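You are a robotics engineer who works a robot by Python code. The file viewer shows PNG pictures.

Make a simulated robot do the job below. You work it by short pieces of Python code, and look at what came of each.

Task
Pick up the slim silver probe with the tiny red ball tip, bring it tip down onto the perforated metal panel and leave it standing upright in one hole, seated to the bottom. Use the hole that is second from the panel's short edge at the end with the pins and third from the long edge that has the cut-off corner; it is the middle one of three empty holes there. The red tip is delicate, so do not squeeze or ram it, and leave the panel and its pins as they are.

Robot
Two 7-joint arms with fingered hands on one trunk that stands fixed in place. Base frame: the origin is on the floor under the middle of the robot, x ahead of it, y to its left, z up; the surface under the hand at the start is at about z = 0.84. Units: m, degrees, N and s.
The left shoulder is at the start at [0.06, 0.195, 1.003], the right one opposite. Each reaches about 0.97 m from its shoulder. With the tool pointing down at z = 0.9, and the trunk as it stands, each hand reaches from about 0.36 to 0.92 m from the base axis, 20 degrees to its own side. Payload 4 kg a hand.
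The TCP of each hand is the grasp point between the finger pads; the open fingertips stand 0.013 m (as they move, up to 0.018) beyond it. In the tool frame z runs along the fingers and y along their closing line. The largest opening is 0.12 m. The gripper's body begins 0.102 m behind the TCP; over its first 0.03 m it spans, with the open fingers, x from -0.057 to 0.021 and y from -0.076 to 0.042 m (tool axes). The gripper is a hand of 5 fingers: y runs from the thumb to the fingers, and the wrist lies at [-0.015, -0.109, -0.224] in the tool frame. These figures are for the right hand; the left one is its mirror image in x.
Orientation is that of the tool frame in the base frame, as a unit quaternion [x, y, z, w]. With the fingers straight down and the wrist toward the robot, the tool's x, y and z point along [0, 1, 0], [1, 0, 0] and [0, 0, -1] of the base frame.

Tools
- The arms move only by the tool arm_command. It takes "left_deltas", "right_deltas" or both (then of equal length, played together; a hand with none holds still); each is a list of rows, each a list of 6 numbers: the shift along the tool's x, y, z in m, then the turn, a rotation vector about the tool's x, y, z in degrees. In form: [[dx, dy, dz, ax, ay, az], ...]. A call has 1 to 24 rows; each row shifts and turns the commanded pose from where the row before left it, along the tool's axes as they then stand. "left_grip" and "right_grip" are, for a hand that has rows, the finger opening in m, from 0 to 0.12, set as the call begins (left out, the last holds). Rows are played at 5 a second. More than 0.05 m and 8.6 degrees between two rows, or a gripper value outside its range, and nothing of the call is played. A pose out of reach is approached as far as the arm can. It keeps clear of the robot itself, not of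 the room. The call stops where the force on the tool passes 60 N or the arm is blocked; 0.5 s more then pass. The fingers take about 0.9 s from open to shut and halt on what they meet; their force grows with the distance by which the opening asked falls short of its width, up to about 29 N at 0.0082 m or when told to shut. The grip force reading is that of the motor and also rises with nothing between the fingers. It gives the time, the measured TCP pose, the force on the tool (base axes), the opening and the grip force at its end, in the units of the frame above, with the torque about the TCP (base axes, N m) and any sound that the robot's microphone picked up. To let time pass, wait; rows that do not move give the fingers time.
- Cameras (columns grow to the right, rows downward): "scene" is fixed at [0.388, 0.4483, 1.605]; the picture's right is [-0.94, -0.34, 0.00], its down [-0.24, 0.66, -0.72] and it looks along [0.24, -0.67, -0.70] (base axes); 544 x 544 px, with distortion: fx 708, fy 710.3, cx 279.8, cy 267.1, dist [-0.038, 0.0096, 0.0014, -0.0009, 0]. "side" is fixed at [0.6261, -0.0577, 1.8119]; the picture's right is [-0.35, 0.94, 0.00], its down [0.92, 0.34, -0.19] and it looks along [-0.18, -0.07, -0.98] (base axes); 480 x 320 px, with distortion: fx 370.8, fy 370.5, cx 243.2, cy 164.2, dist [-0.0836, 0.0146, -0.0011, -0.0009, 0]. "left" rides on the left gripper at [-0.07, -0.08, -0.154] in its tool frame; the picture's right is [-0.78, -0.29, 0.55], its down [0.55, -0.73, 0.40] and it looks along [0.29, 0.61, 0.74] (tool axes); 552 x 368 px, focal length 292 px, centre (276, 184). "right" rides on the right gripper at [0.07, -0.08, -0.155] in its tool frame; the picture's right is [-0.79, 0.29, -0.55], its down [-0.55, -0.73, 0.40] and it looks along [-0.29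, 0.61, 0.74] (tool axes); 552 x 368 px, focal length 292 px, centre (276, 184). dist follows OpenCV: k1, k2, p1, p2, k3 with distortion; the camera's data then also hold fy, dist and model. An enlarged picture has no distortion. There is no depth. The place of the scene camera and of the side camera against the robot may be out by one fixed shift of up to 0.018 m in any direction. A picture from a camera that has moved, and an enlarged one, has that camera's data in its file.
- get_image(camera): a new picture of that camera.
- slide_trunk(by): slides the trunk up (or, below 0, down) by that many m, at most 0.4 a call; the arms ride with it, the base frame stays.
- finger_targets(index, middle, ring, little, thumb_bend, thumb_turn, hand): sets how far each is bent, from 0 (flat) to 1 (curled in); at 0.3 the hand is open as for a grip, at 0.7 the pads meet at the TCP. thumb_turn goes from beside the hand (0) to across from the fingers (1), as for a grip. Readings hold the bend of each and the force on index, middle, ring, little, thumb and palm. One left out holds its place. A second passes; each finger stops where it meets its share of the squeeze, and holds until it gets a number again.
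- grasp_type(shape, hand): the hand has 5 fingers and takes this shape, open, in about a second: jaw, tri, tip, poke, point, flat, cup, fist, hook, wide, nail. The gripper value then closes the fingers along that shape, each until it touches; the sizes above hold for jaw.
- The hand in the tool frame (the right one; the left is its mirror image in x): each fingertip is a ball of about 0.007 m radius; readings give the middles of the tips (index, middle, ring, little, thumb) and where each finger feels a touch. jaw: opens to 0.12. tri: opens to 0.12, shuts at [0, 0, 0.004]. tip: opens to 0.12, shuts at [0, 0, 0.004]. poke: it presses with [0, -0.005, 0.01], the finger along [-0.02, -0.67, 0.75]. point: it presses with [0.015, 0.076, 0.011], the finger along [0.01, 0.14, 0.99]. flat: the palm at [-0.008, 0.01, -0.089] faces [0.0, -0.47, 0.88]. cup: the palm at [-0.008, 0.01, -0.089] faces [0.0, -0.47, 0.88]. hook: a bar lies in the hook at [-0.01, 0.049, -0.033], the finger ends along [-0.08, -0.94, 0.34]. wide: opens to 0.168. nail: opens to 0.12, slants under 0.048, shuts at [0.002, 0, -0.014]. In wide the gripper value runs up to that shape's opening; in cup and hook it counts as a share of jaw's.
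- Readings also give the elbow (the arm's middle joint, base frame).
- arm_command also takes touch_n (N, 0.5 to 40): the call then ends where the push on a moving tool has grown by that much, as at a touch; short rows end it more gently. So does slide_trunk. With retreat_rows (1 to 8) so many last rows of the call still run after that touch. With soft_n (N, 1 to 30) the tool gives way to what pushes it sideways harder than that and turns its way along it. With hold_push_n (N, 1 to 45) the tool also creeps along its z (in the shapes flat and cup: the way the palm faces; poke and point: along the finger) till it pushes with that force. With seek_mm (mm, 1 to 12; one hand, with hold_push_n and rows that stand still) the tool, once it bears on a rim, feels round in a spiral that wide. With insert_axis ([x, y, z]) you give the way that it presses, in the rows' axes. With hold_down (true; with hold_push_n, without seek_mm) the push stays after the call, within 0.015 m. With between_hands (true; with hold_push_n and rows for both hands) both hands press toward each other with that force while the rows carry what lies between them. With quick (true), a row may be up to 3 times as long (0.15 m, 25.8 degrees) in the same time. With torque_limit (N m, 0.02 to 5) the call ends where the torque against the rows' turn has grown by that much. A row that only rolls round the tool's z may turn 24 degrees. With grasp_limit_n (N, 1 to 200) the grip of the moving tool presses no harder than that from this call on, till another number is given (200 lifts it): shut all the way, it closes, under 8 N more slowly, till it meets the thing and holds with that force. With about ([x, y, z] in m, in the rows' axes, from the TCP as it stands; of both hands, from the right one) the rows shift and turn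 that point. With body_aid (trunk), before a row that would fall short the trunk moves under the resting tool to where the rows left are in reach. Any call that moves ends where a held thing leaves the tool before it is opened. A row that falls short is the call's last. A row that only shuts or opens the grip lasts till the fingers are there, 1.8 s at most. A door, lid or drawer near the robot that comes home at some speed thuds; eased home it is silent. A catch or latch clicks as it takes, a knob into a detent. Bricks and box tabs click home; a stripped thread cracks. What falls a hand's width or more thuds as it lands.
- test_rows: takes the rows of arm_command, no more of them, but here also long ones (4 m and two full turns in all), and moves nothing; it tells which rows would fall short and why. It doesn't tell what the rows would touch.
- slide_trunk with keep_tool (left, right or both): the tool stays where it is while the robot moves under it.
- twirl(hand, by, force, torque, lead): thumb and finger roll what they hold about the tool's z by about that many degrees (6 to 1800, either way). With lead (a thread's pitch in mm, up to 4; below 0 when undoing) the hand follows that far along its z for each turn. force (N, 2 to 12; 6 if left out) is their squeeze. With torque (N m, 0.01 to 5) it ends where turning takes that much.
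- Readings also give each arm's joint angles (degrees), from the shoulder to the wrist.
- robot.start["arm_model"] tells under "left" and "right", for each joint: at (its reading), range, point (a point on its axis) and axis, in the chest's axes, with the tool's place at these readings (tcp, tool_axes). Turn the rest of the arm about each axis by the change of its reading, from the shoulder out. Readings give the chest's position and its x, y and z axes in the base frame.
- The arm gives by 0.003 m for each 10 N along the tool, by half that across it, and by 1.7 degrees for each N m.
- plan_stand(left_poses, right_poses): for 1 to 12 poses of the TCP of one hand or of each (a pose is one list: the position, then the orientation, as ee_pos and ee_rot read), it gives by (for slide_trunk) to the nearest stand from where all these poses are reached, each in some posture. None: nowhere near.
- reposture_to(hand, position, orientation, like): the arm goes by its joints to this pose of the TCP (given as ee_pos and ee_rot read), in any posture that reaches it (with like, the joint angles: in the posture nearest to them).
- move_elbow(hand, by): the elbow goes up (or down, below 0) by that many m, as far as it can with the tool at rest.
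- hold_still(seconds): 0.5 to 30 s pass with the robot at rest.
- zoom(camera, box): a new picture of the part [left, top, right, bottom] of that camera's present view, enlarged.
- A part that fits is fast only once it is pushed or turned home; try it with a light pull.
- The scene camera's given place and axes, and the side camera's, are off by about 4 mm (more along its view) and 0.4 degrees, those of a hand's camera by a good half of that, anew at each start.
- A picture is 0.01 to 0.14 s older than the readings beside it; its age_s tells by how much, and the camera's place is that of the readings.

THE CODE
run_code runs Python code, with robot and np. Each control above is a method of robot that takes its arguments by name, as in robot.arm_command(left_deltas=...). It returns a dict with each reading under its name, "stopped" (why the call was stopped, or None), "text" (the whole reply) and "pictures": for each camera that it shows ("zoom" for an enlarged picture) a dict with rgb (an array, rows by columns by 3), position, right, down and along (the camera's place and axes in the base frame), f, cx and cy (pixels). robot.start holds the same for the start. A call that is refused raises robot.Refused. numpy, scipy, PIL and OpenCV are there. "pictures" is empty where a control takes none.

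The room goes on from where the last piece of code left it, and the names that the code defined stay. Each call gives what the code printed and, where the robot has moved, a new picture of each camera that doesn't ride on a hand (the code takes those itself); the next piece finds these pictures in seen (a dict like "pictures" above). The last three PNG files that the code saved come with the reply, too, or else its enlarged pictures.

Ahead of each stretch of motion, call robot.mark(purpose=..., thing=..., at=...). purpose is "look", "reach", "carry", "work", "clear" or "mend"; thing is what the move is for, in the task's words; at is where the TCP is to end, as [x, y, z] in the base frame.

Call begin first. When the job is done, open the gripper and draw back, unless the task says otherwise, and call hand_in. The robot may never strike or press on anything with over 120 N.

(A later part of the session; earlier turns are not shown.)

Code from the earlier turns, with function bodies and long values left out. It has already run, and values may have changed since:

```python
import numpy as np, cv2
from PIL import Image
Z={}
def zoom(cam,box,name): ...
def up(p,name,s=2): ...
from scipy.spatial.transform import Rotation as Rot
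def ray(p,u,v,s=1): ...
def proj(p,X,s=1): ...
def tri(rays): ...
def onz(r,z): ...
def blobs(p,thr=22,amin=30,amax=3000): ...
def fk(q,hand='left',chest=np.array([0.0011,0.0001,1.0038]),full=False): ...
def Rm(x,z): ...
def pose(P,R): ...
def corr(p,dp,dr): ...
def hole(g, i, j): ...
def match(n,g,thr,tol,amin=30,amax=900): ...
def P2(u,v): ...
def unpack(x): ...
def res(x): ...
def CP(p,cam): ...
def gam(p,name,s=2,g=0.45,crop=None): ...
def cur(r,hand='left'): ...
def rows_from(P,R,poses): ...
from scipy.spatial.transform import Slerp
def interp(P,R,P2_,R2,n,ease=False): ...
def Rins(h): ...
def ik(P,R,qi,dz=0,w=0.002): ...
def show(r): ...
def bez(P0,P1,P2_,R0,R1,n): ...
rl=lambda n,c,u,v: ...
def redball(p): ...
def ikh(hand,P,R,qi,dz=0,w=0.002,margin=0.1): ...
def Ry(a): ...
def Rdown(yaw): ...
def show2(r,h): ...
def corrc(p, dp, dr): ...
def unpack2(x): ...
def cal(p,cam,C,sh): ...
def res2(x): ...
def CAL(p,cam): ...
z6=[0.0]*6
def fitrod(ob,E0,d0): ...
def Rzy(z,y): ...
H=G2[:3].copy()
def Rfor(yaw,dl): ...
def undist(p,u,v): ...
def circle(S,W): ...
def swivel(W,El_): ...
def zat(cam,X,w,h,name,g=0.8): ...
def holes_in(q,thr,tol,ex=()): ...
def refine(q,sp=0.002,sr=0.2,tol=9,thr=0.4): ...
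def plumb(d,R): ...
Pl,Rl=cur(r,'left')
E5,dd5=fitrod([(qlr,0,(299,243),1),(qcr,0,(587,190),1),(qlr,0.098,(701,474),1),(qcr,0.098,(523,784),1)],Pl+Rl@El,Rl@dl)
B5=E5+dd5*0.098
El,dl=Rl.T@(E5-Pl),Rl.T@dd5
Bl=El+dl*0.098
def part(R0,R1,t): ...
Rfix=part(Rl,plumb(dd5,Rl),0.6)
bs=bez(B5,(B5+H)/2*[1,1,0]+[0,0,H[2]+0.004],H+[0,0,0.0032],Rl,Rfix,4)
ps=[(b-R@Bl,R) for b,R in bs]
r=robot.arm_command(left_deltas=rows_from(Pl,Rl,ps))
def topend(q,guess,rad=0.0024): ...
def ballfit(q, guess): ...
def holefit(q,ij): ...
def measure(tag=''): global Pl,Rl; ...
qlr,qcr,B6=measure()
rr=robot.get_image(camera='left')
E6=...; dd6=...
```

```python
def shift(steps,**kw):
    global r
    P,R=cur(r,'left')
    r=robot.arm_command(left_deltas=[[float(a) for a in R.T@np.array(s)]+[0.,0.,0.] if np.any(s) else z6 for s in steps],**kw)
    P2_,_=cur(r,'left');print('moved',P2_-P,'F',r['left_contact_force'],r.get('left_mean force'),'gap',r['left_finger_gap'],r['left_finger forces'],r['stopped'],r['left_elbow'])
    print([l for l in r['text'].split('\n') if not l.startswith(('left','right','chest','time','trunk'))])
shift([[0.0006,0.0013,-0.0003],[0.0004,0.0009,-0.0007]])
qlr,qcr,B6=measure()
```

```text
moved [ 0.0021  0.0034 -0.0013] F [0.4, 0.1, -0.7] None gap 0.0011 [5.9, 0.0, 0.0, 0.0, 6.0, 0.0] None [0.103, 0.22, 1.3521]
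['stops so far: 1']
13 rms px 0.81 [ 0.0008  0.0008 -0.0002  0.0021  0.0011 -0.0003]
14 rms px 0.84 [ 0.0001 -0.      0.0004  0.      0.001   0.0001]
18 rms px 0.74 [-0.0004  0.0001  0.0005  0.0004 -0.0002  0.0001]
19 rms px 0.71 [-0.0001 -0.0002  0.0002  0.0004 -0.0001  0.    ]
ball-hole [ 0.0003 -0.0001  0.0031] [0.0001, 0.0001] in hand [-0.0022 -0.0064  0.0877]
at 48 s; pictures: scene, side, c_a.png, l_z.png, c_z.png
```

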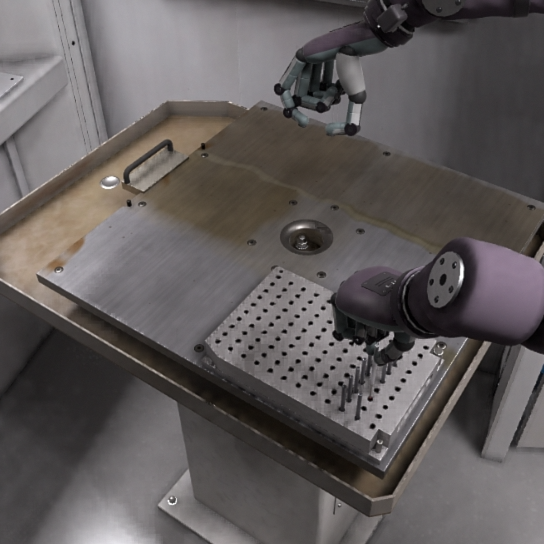

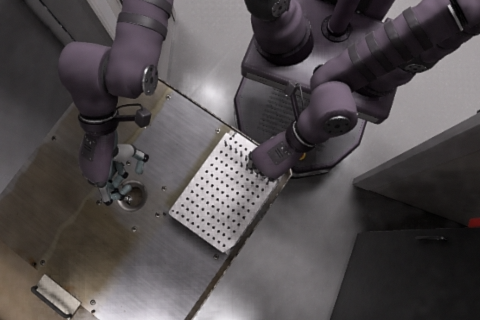

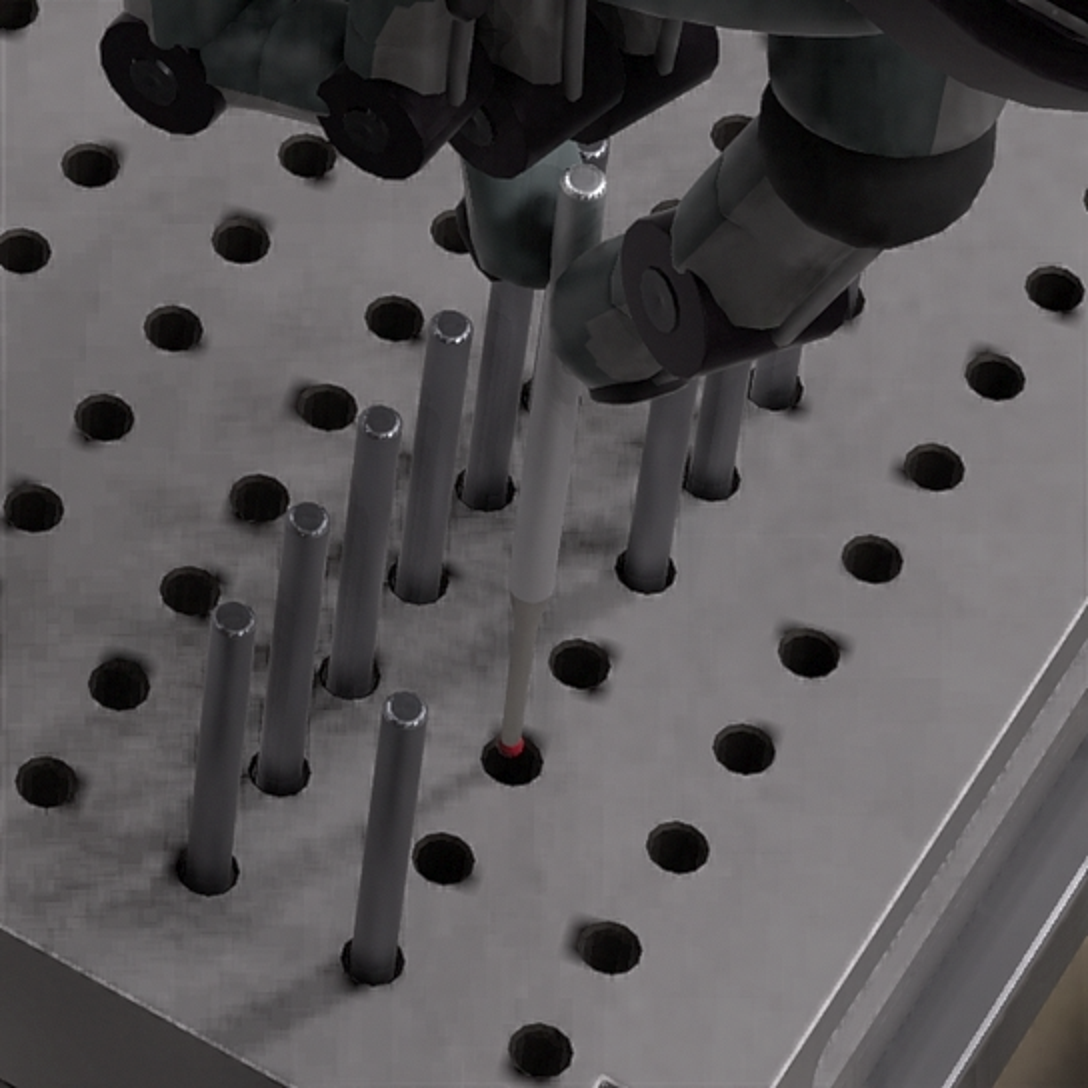

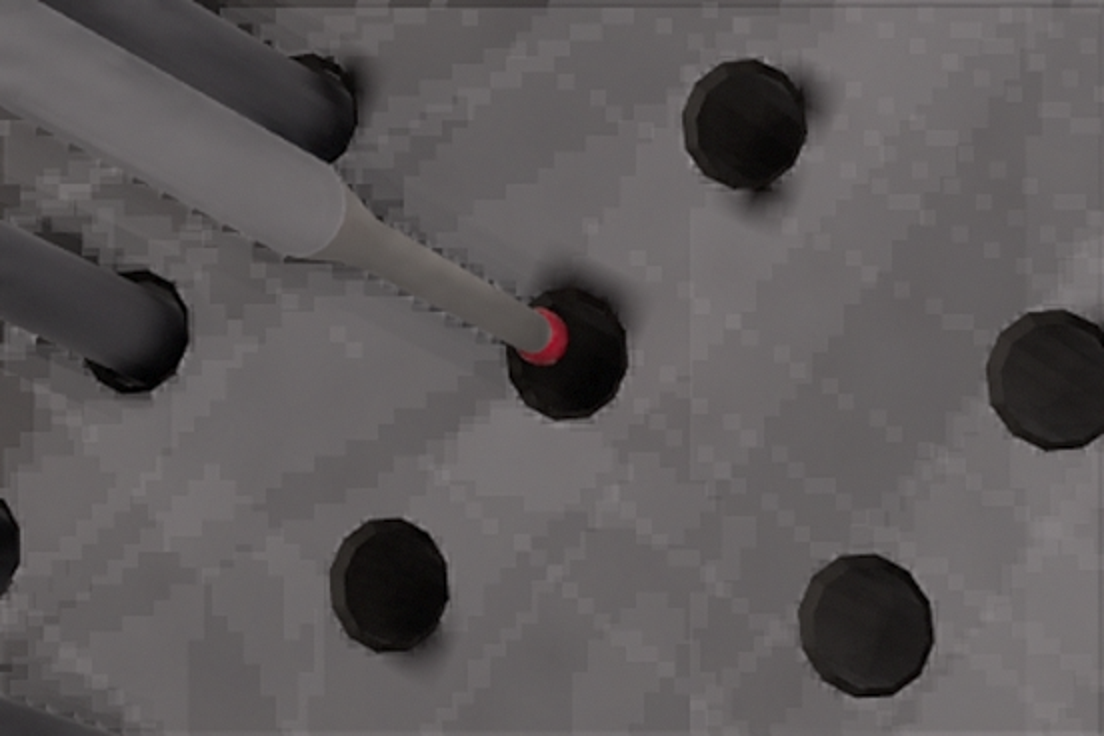

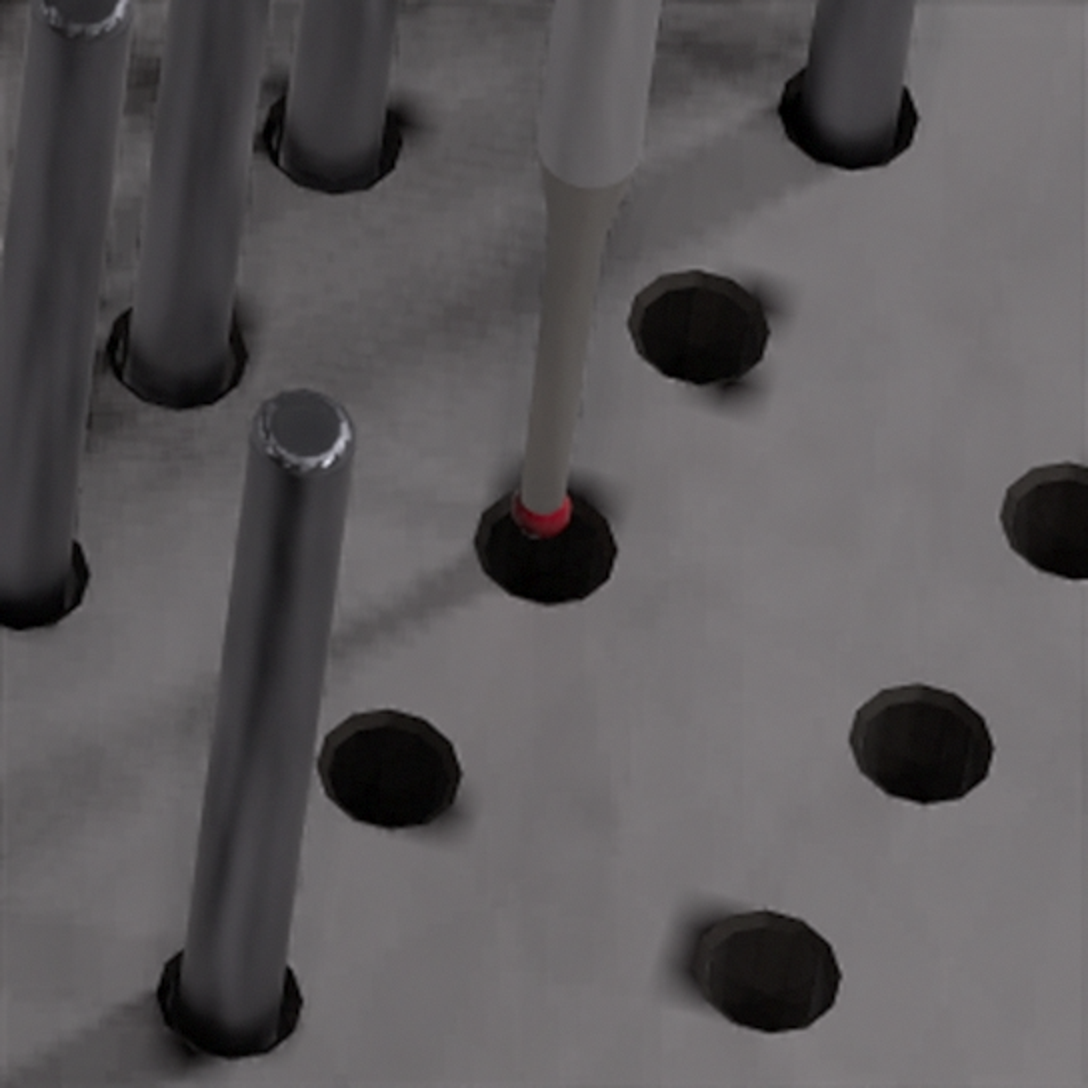

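```python
P_in0=cur(r,'left')[0].copy();B_in0=B6.copy()
robot.mark(purpose='carry',thing='slim silver probe',at=[float(a) for a in P_in0-[0,0,0.029]])
shift([[0,0,-0.001]]*6+[[0,0,-0.002]]*6,touch_n=1.5)
def look():
    global Pl,Rl
    Pl,Rl=cur(r,'left')
    ql=zat('left',Pl+Rl@[0,0,0.04],180,120,'l_a');qc=zat('scene',H+[0,0,0.035],100,100,'c_a')
    qlr,qcr=refine(ql),refine(qc)
    print('ball by arm',B_in0+Pl-P_in0-H)
    for q in(qlr,qcr): print(proj(q,np.array([Pl+Rl@El,H]),2).round(0).tolist())
    return qlr,qcr
qlr,qcr=look()
```

```text
moved [-0.0016  0.0011 -0.0185] F [-0.5, 0.1, 0.1] None gap 0.0011 [5.9, 0.1, 0.0, 0.0, 5.9, 0.1] None [0.0992, 0.2033, 1.3562]
['stops so far: 1']
11 rms px 0.88 [ 0.0007  0.     -0.0015 -0.0012  0.0017  0.0011]
10 rms px 0.69 [ 0.0001  0.0002  0.0001 -0.0007  0.0007 -0.0003]
15 rms px 0.78 [ 0.0001  0.0006 -0.     -0.0003 -0.0004 -0.0009]
18 rms px 0.77 [-0.0005 -0.0008  0.0002  0.0008 -0.0003  0.0006]
ball by arm [-0.0013  0.001  -0.0154]
[[325.0, 247.0], [683.0, 433.0]]
[[576.0, 270.0], [512.0, 728.0]]
at 51 s; pictures: scene, side, l_a.png, c_a.png
```

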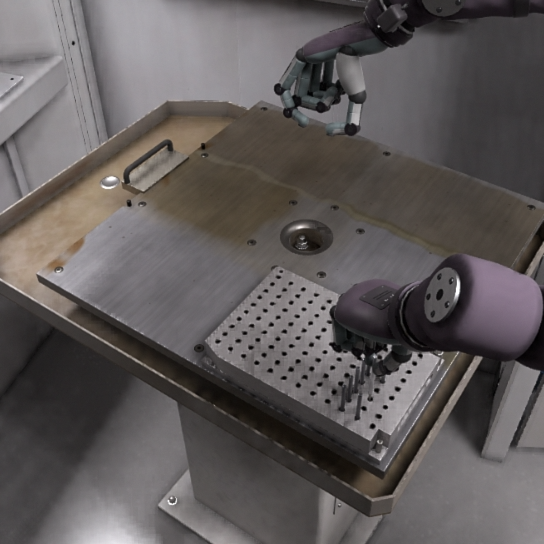

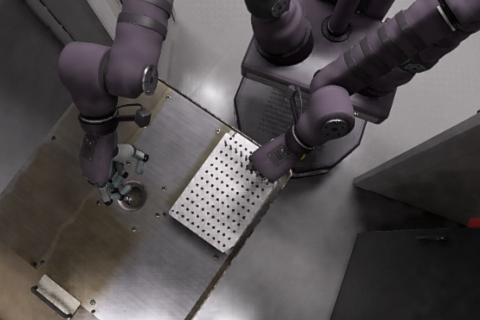

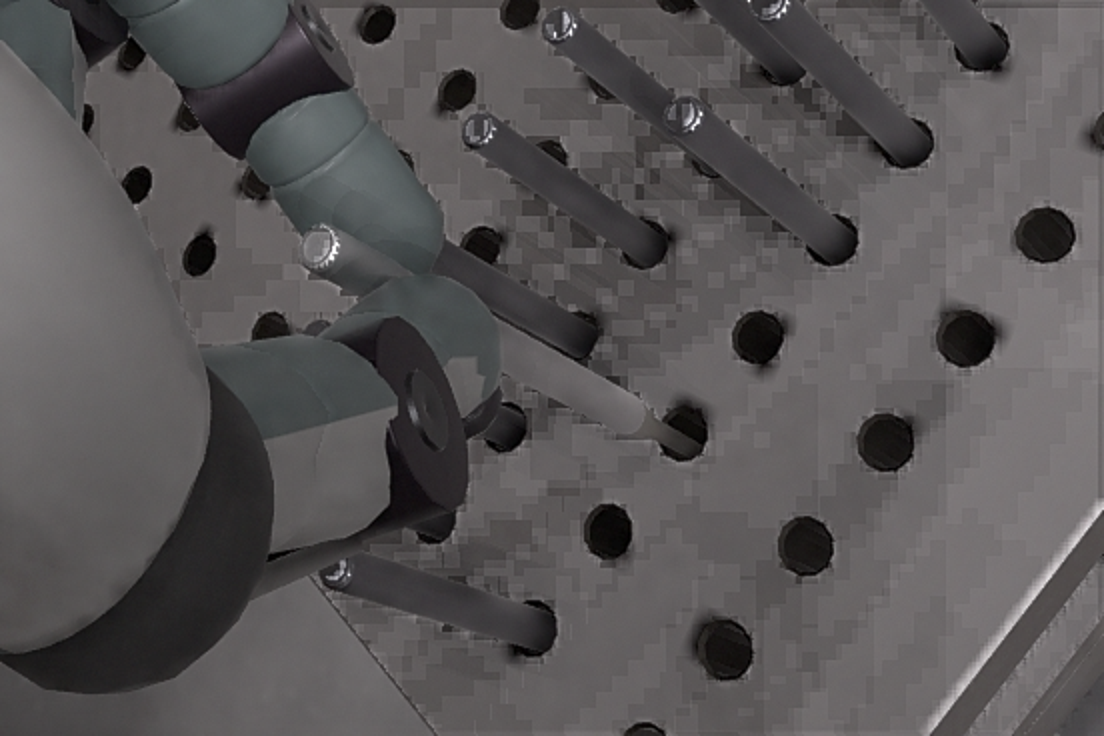

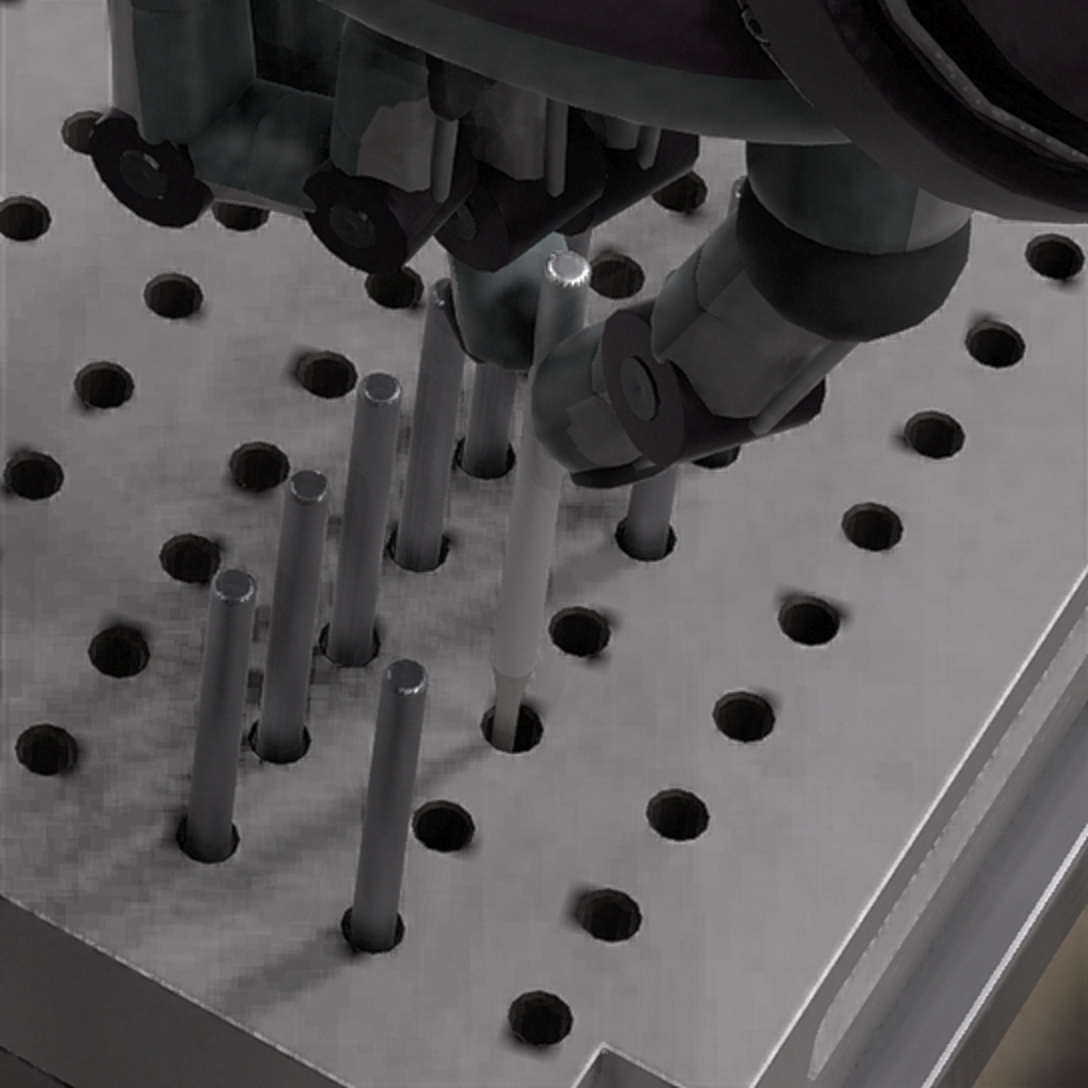

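```python
shift([[0,0,-0.0012]]*3+[[0,0,-0.0004]]*21,touch_n=1.2)
qlr,qcr=look()
```

```text
moved [ 0.001  -0.0015 -0.0066] F [0.5, 0.8, -0.7] None gap 0.0012 [6.0, 0.0, 0.0, 0.0, 6.0, 0.1] stopped in row 12 (left hand): the force on the tool changed by as much as was asked; the commanded pose now lies on the row's line, as far along as the tool got [0.1012, 0.1945, 1.3575]
['stops so far: 1', "stopped in row 12 (left hand): the force on the tool changed by as much as was asked; the commanded pose now lies on the row's line, as far along as the tool got"]
10 rms px 0.75 [ 0.0009  0.0002 -0.0005 -0.0006  0.0012  0.0011]
11 rms px 0.7 [ 0.0001  0.0001  0.0004 -0.0003  0.0013 -0.0002]
14 rms px 0.79 [ 0.0001  0.0005 -0.0004 -0.0006 -0.0006 -0.0012]
17 rms px 0.78 [-0.0003 -0.0004  0.0002  0.0005 -0.      0.0006]
ball by arm [-0.0003 -0.0005 -0.022 ]
[[336.0, 251.0], [673.0, 440.0]]
[[565.0, 296.0], [512.0, 728.0]]
at 53 s; pictures: scene, side, l_a.png, c_a.png
```

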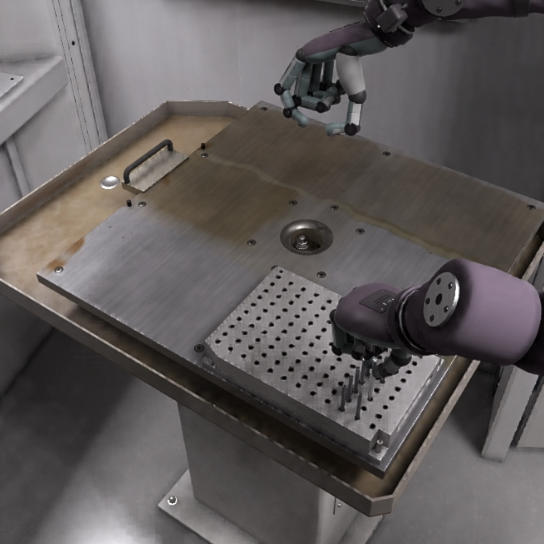

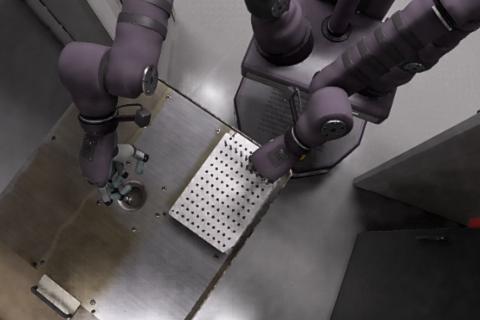

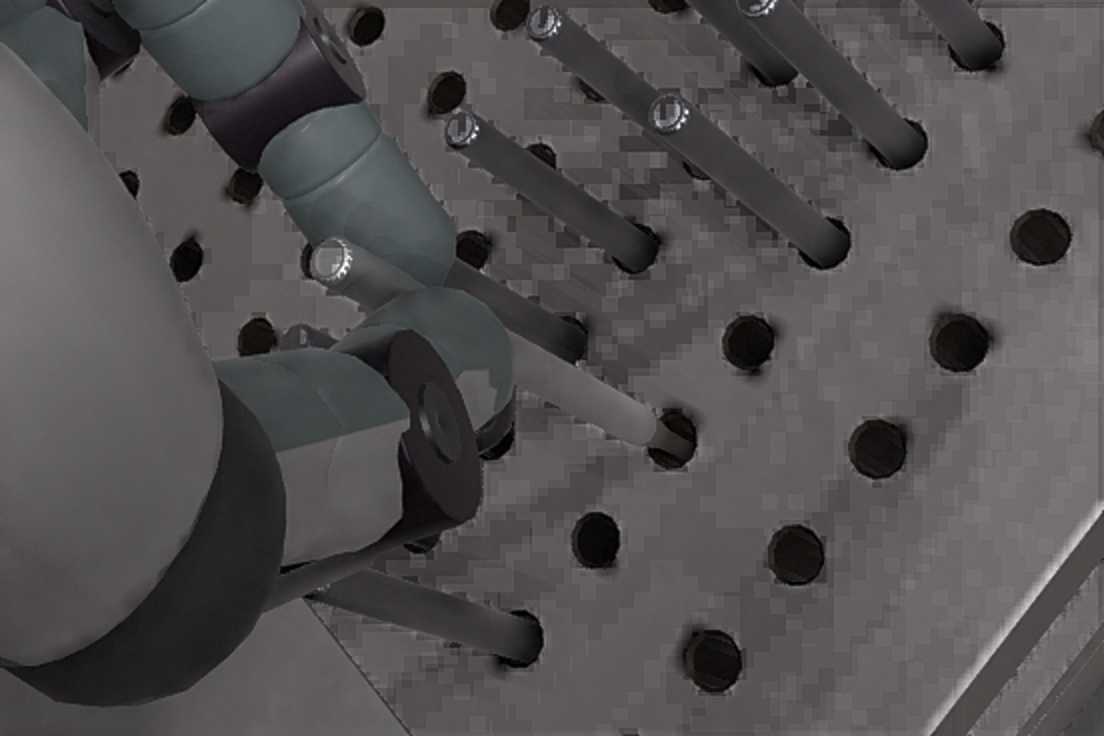

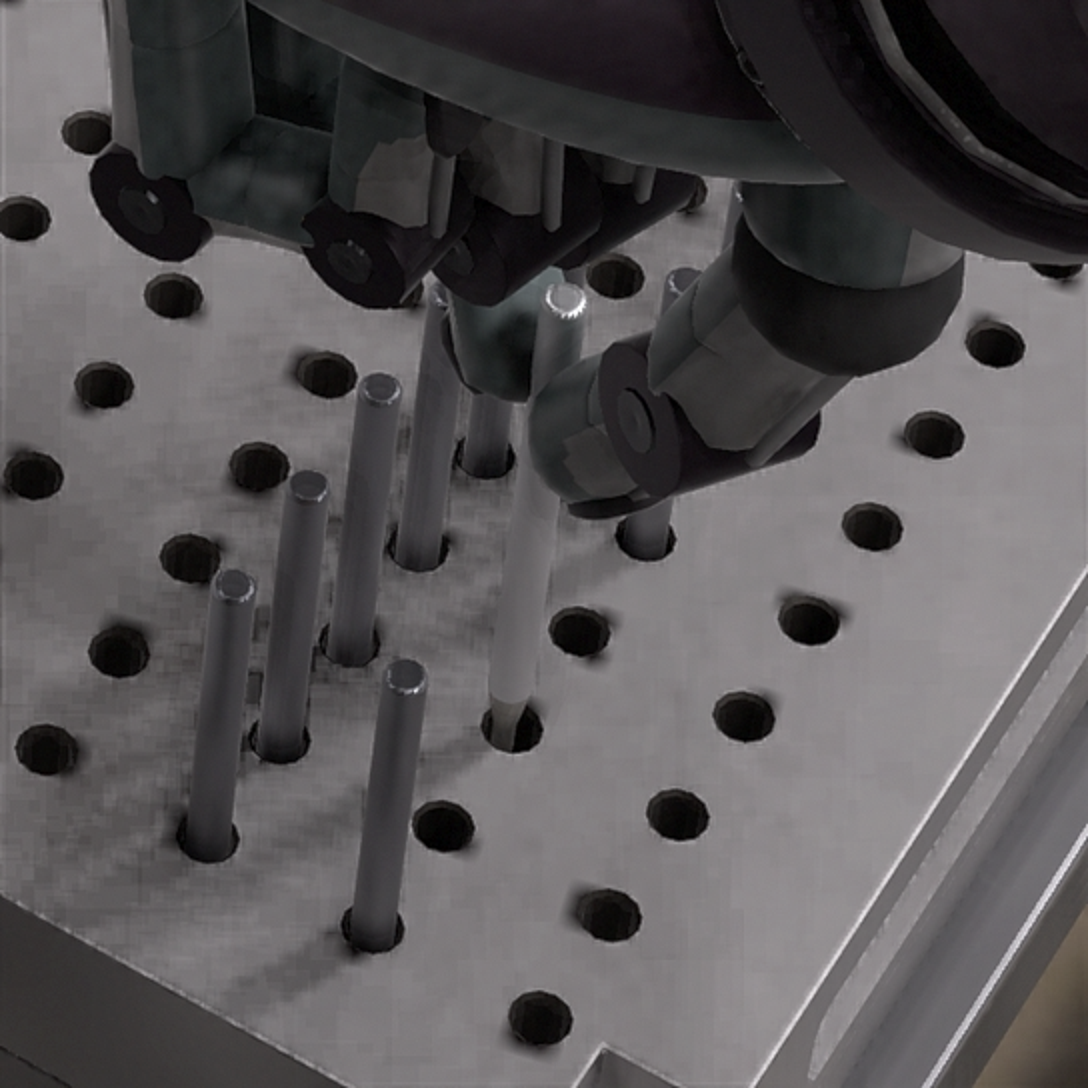

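```python
shift([[0,0,-0.0003]]*16,touch_n=2.0)
qlr,qcr=look()
```

```text
moved [ 0.0004 -0.0001 -0.0002] F [0.1, -0.2, 0.1] None gap 0.0013 [6.2, 0.0, 0.1, 0.0, 6.3, 0.0] stopped in row 7 (left hand): the force on the tool changed by as much as was asked; the commanded pose now lies on the row's line, as far along as the tool got [0.1031, 0.1951, 1.3543]
['stops so far: 1', "stopped in row 7 (left hand): the force on the tool changed by as much as was asked; the commanded pose now lies on the row's line, as far along as the tool got"]
9 rms px 0.64 [ 0.0009  0.0001 -0.0006  0.0002  0.001   0.001 ]
10 rms px 0.71 [ 0.      0.0001  0.0002 -0.0007  0.0006  0.0006]
14 rms px 0.73 [ 0.0003  0.0003  0.     -0.0001 -0.0002 -0.001 ]
16 rms px 0.75 [-0.0002 -0.0005  0.0004  0.0007  0.0001  0.0005]
ball by arm [ 0.0001 -0.0006 -0.0222]
[[335.0, 252.0], [674.0, 442.0]]
[[562.0, 296.0], [512.0, 728.0]]
at 55 s; pictures: scene, side, l_a.png, c_a.png
```

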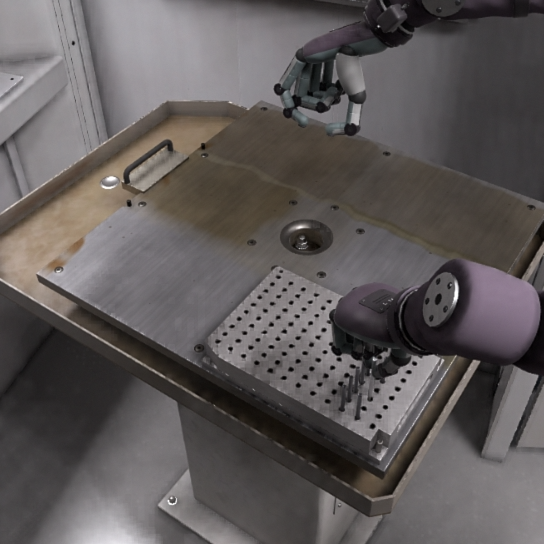

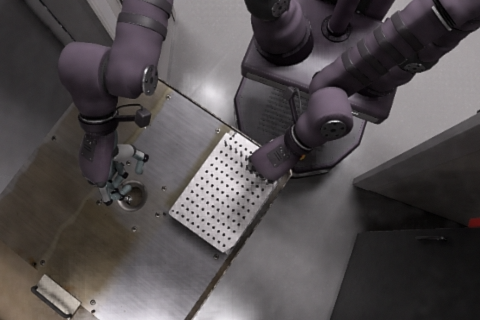

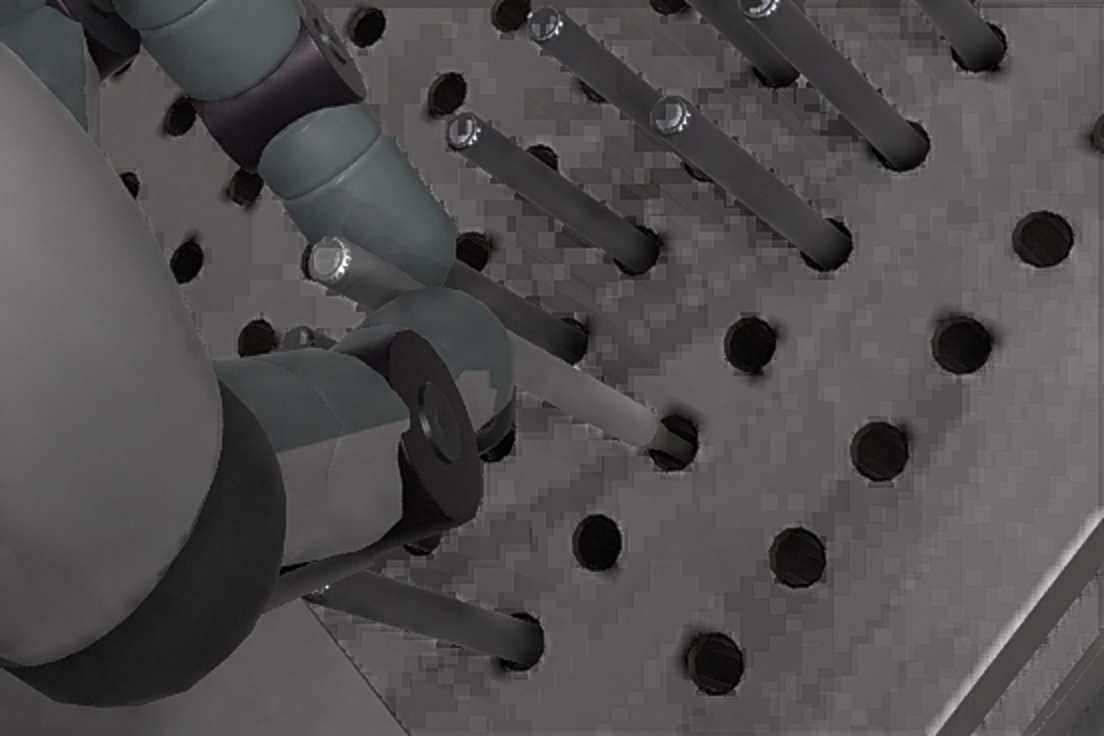

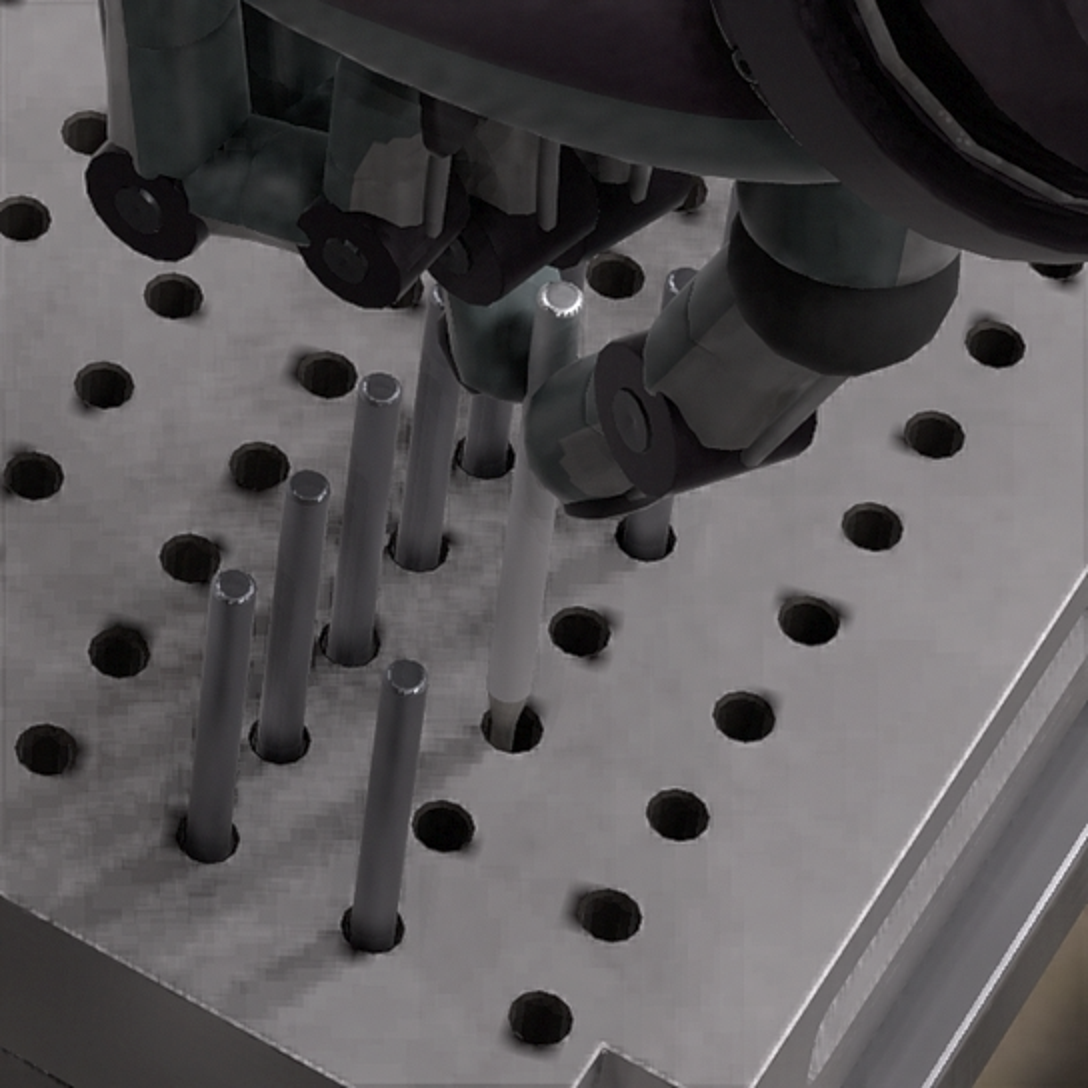

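```python
Pl,Rl=cur(r,'left')
robot.mark(purpose='clear',thing='slim silver probe',at=[float(a) for a in Pl+[0,0,0.125]])
shift([[0,0,0]]*3,left_grip=0.034)
print(r['left_fingertips'])
qc=zat('scene',H+[0,0,0.035],100,100,'c_open')
if max(r['left_finger forces'])<0.5:
    steps=[[0,0,z] for z in (0.003,0.006,0.010,0.014,0.018,0.020,0.020,0.016,0.012,0.006)]
    shift(steps)
    Pl,Rl=cur(r,'left')
    ql=zat('left',H+[0,0,0.04],132,88,'l_end');qc=zat('scene',H+[0,0,0.03],100,100,'c_end')
```

```text
moved [ 0.     -0.0001 -0.0002] F [-0.7, 0.5, 0.0] [-0.06, -0.02, 0.27] gap 0.0343 [0.0, 0.1, 0.0, 0.0, 0.1, 0.0] None [0.1031, 0.1951, 1.3543]
['stops so far: 1']
[[-0.0015, 0.0242, 0.0056], [0.009, -0.007, -0.056], [0.024, -0.0107, -0.0665], [0.037, -0.0104, -0.0729], [-0.001, -0.0259, 0.0038]]
moved [0.0002 0.0003 0.1276] F [-0.1, -0.2, -0.1] None gap 0.0345 [0.0, 0.0, 0.0, 0.0, 0.0, 0.0] None [0.0932, 0.2614, 1.3501]
['stops so far: 1']
at 59 s; pictures: scene, side, c_open.png, l_end.png, c_end.png
```

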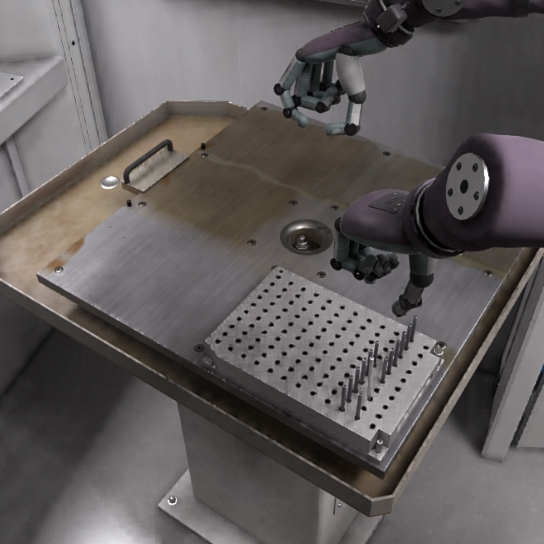

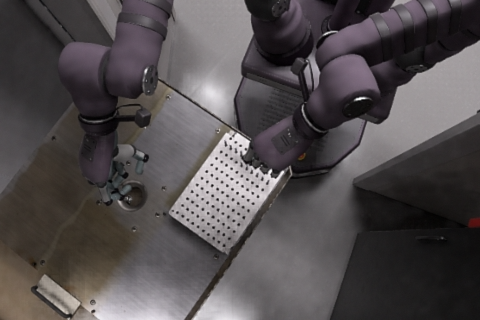

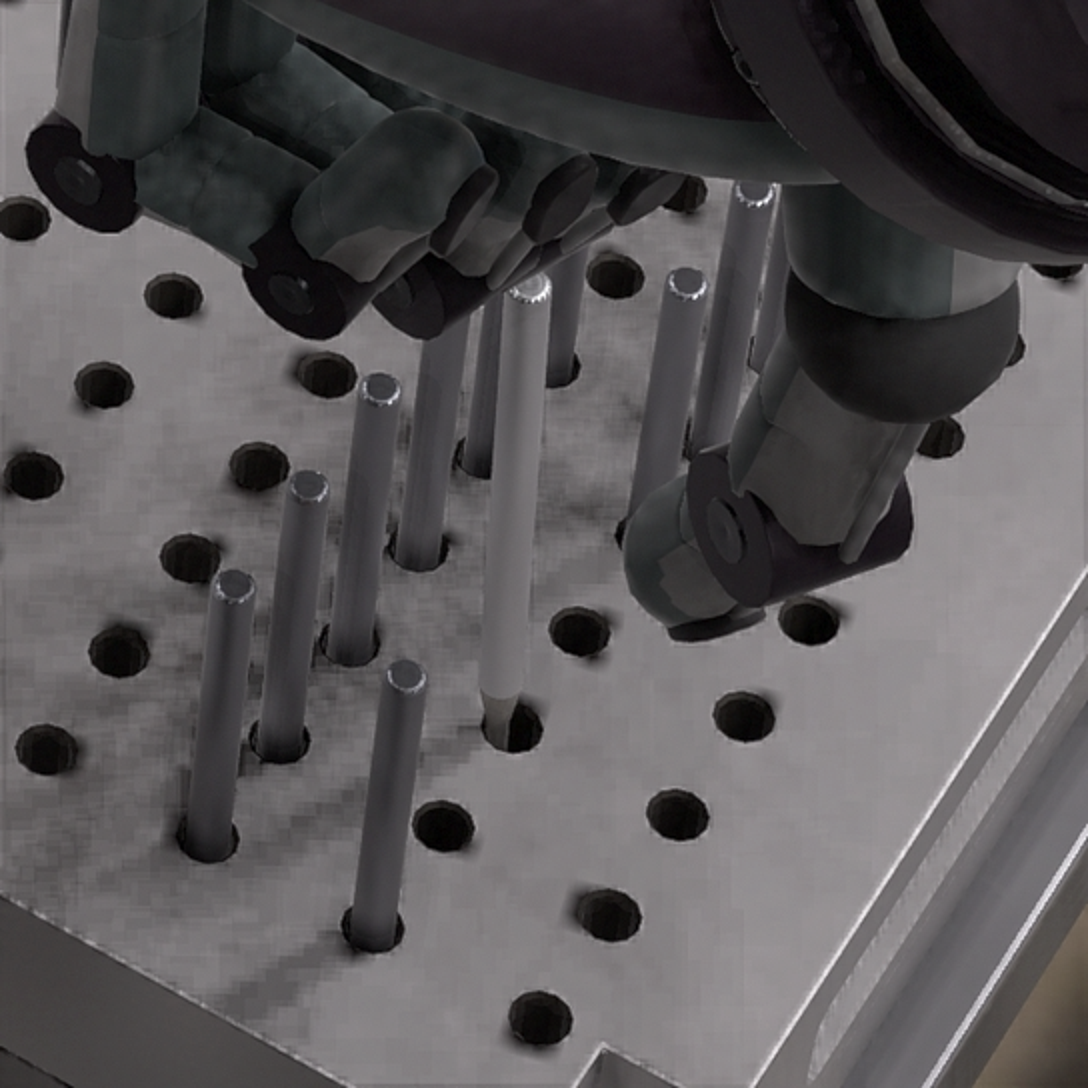

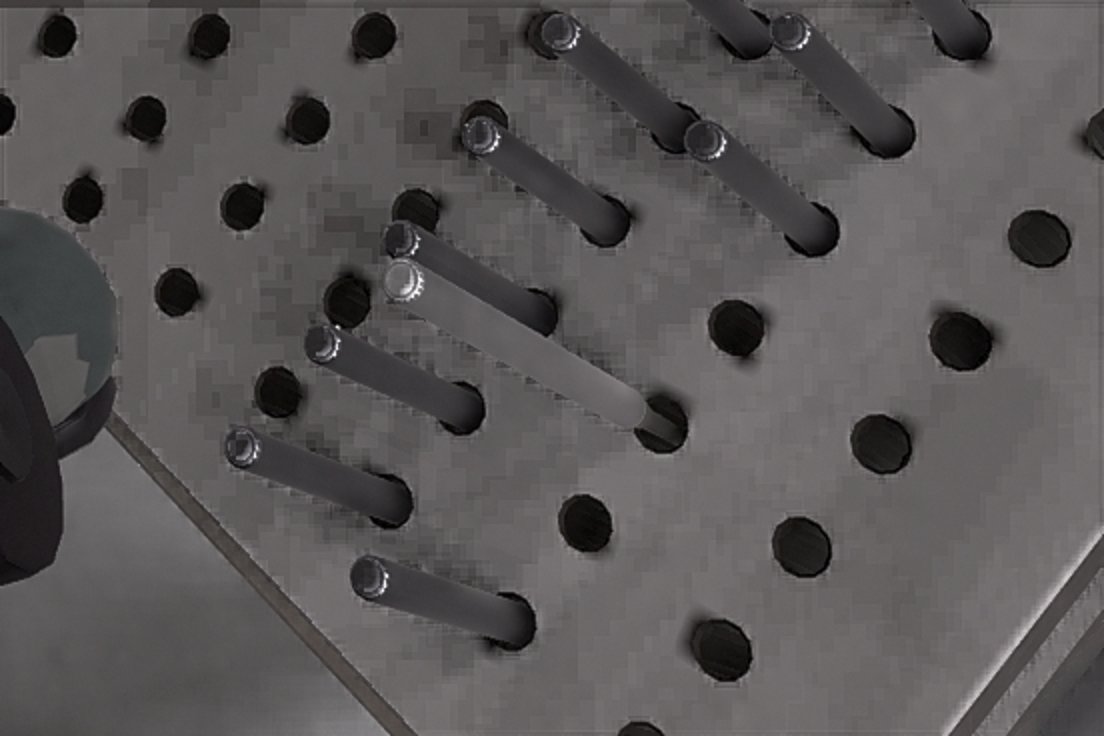

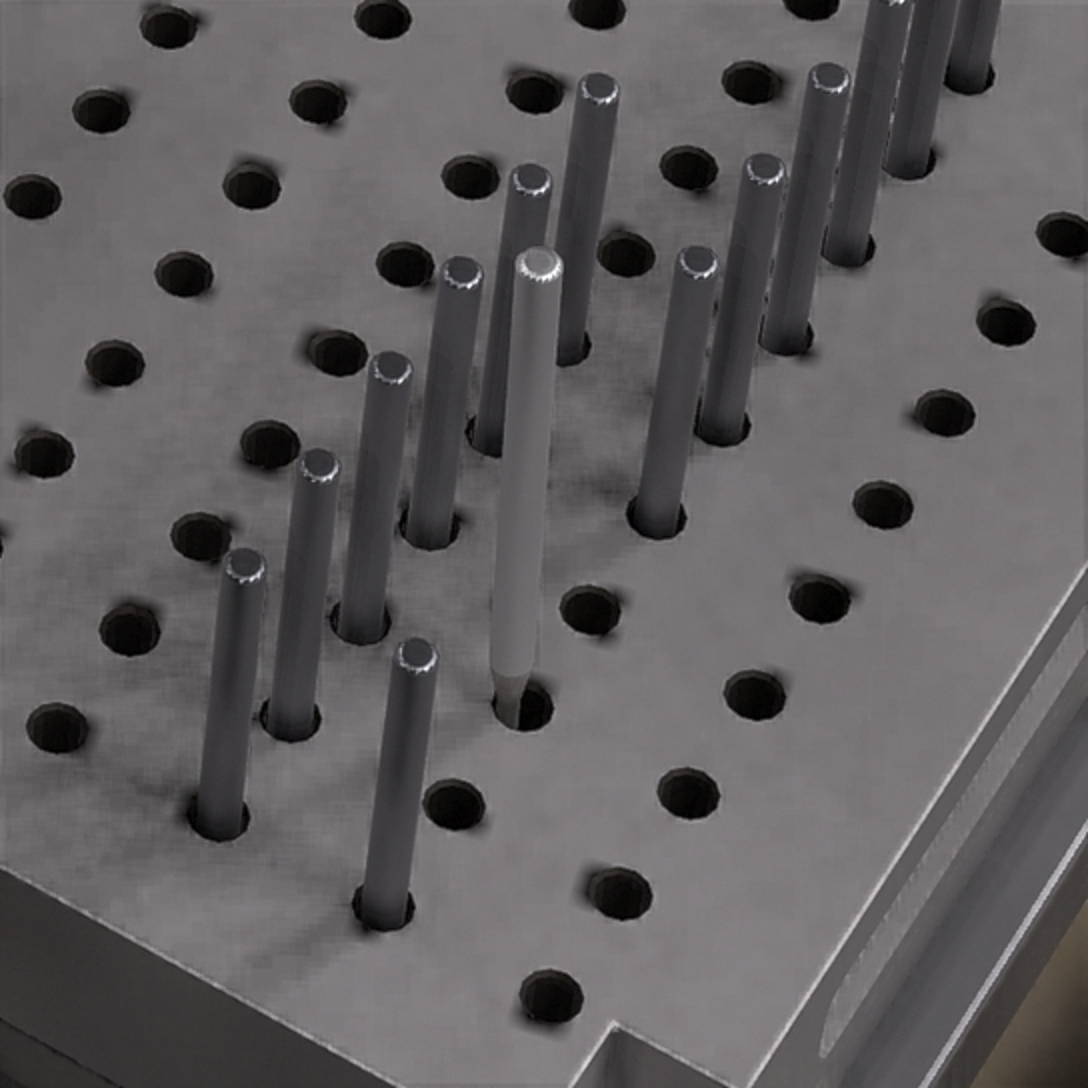

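```python
qlr,qcr=refine(ql),refine(qc)
top,e=tri([ray(qlr,402,281,2),ray(qcr,539,264,2)]);sh_,e2=tri([ray(qlr,626,409,2),ray(qcr,513,661,2)])
d=(sh_-top)/np.linalg.norm(sh_-top)
print('top',top-H,e,'shoulder',sh_-H,e2,'lean',np.degrees(np.arccos(-d[2])),'tip end',top+d*0.0995-H)
p=robot.zoom(camera='scene',box=[320,330,430,440])['pictures']['zoom']
a=cv2.cvtColor(p['rgb'],cv2.COLOR_RGB2GRAY);b=cv2.cvtColor(Z['c_pins']['rgb'],cv2.COLOR_RGB2GRAY)
Image.fromarray(np.hstack([Z['c_pins']['rgb'],p['rgb']])).save('cmp.png')
print(cv2.phaseCorrelate(a[200:].astype(np.float32),b[200:].astype(np.float32)))
```

```text
14 rms px 0.82 [ 0.0002  0.0004 -0.0009  0.0005  0.0008 -0.    ]
16 rms px 0.81 [ 0.0003 -0.      0.0004 -0.0001  0.0011  0.0005]
26 rms px 0.71 [-0.0013 -0.0006  0.0007  0.001  -0.0009  0.001 ]
26 rms px 0.7 [-0.0006 -0.0003  0.0003  0.0005 -0.0006  0.0002]
top [ 0.0051 -0.0005  0.0769] [0.0, 0.0] shoulder [0.0018 0.0004 0.0084] [0.0001, 0.0001] lean 2.8469502715930908 tip end [ 0.0003  0.0008 -0.0225]
((-0.020326162527851466, 0.010212536661697413), 0.9080806051507408)
at 59 s; pictures: cmp.png
```

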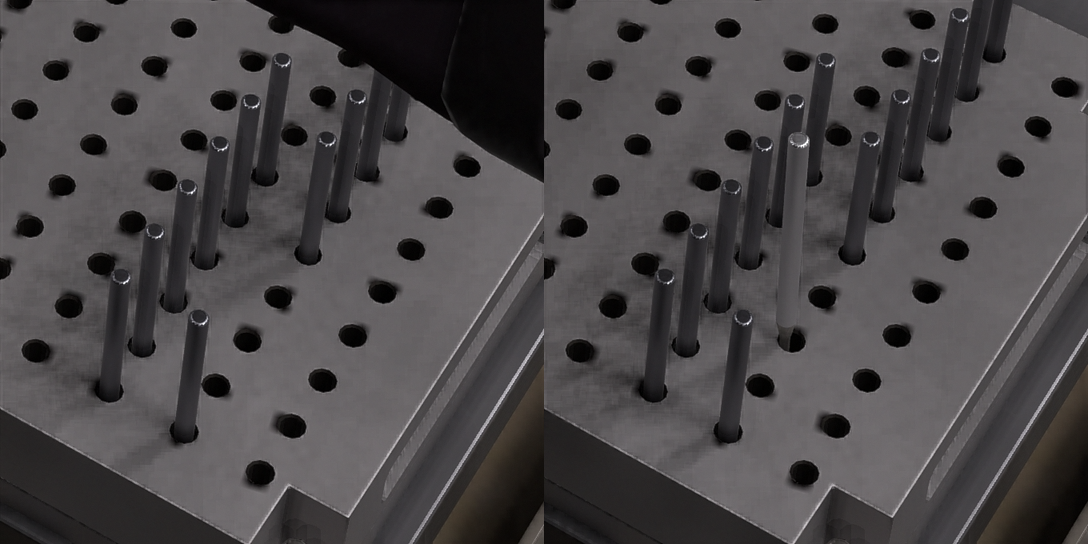

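Request:
hand_in()

```text
Handed in.
```

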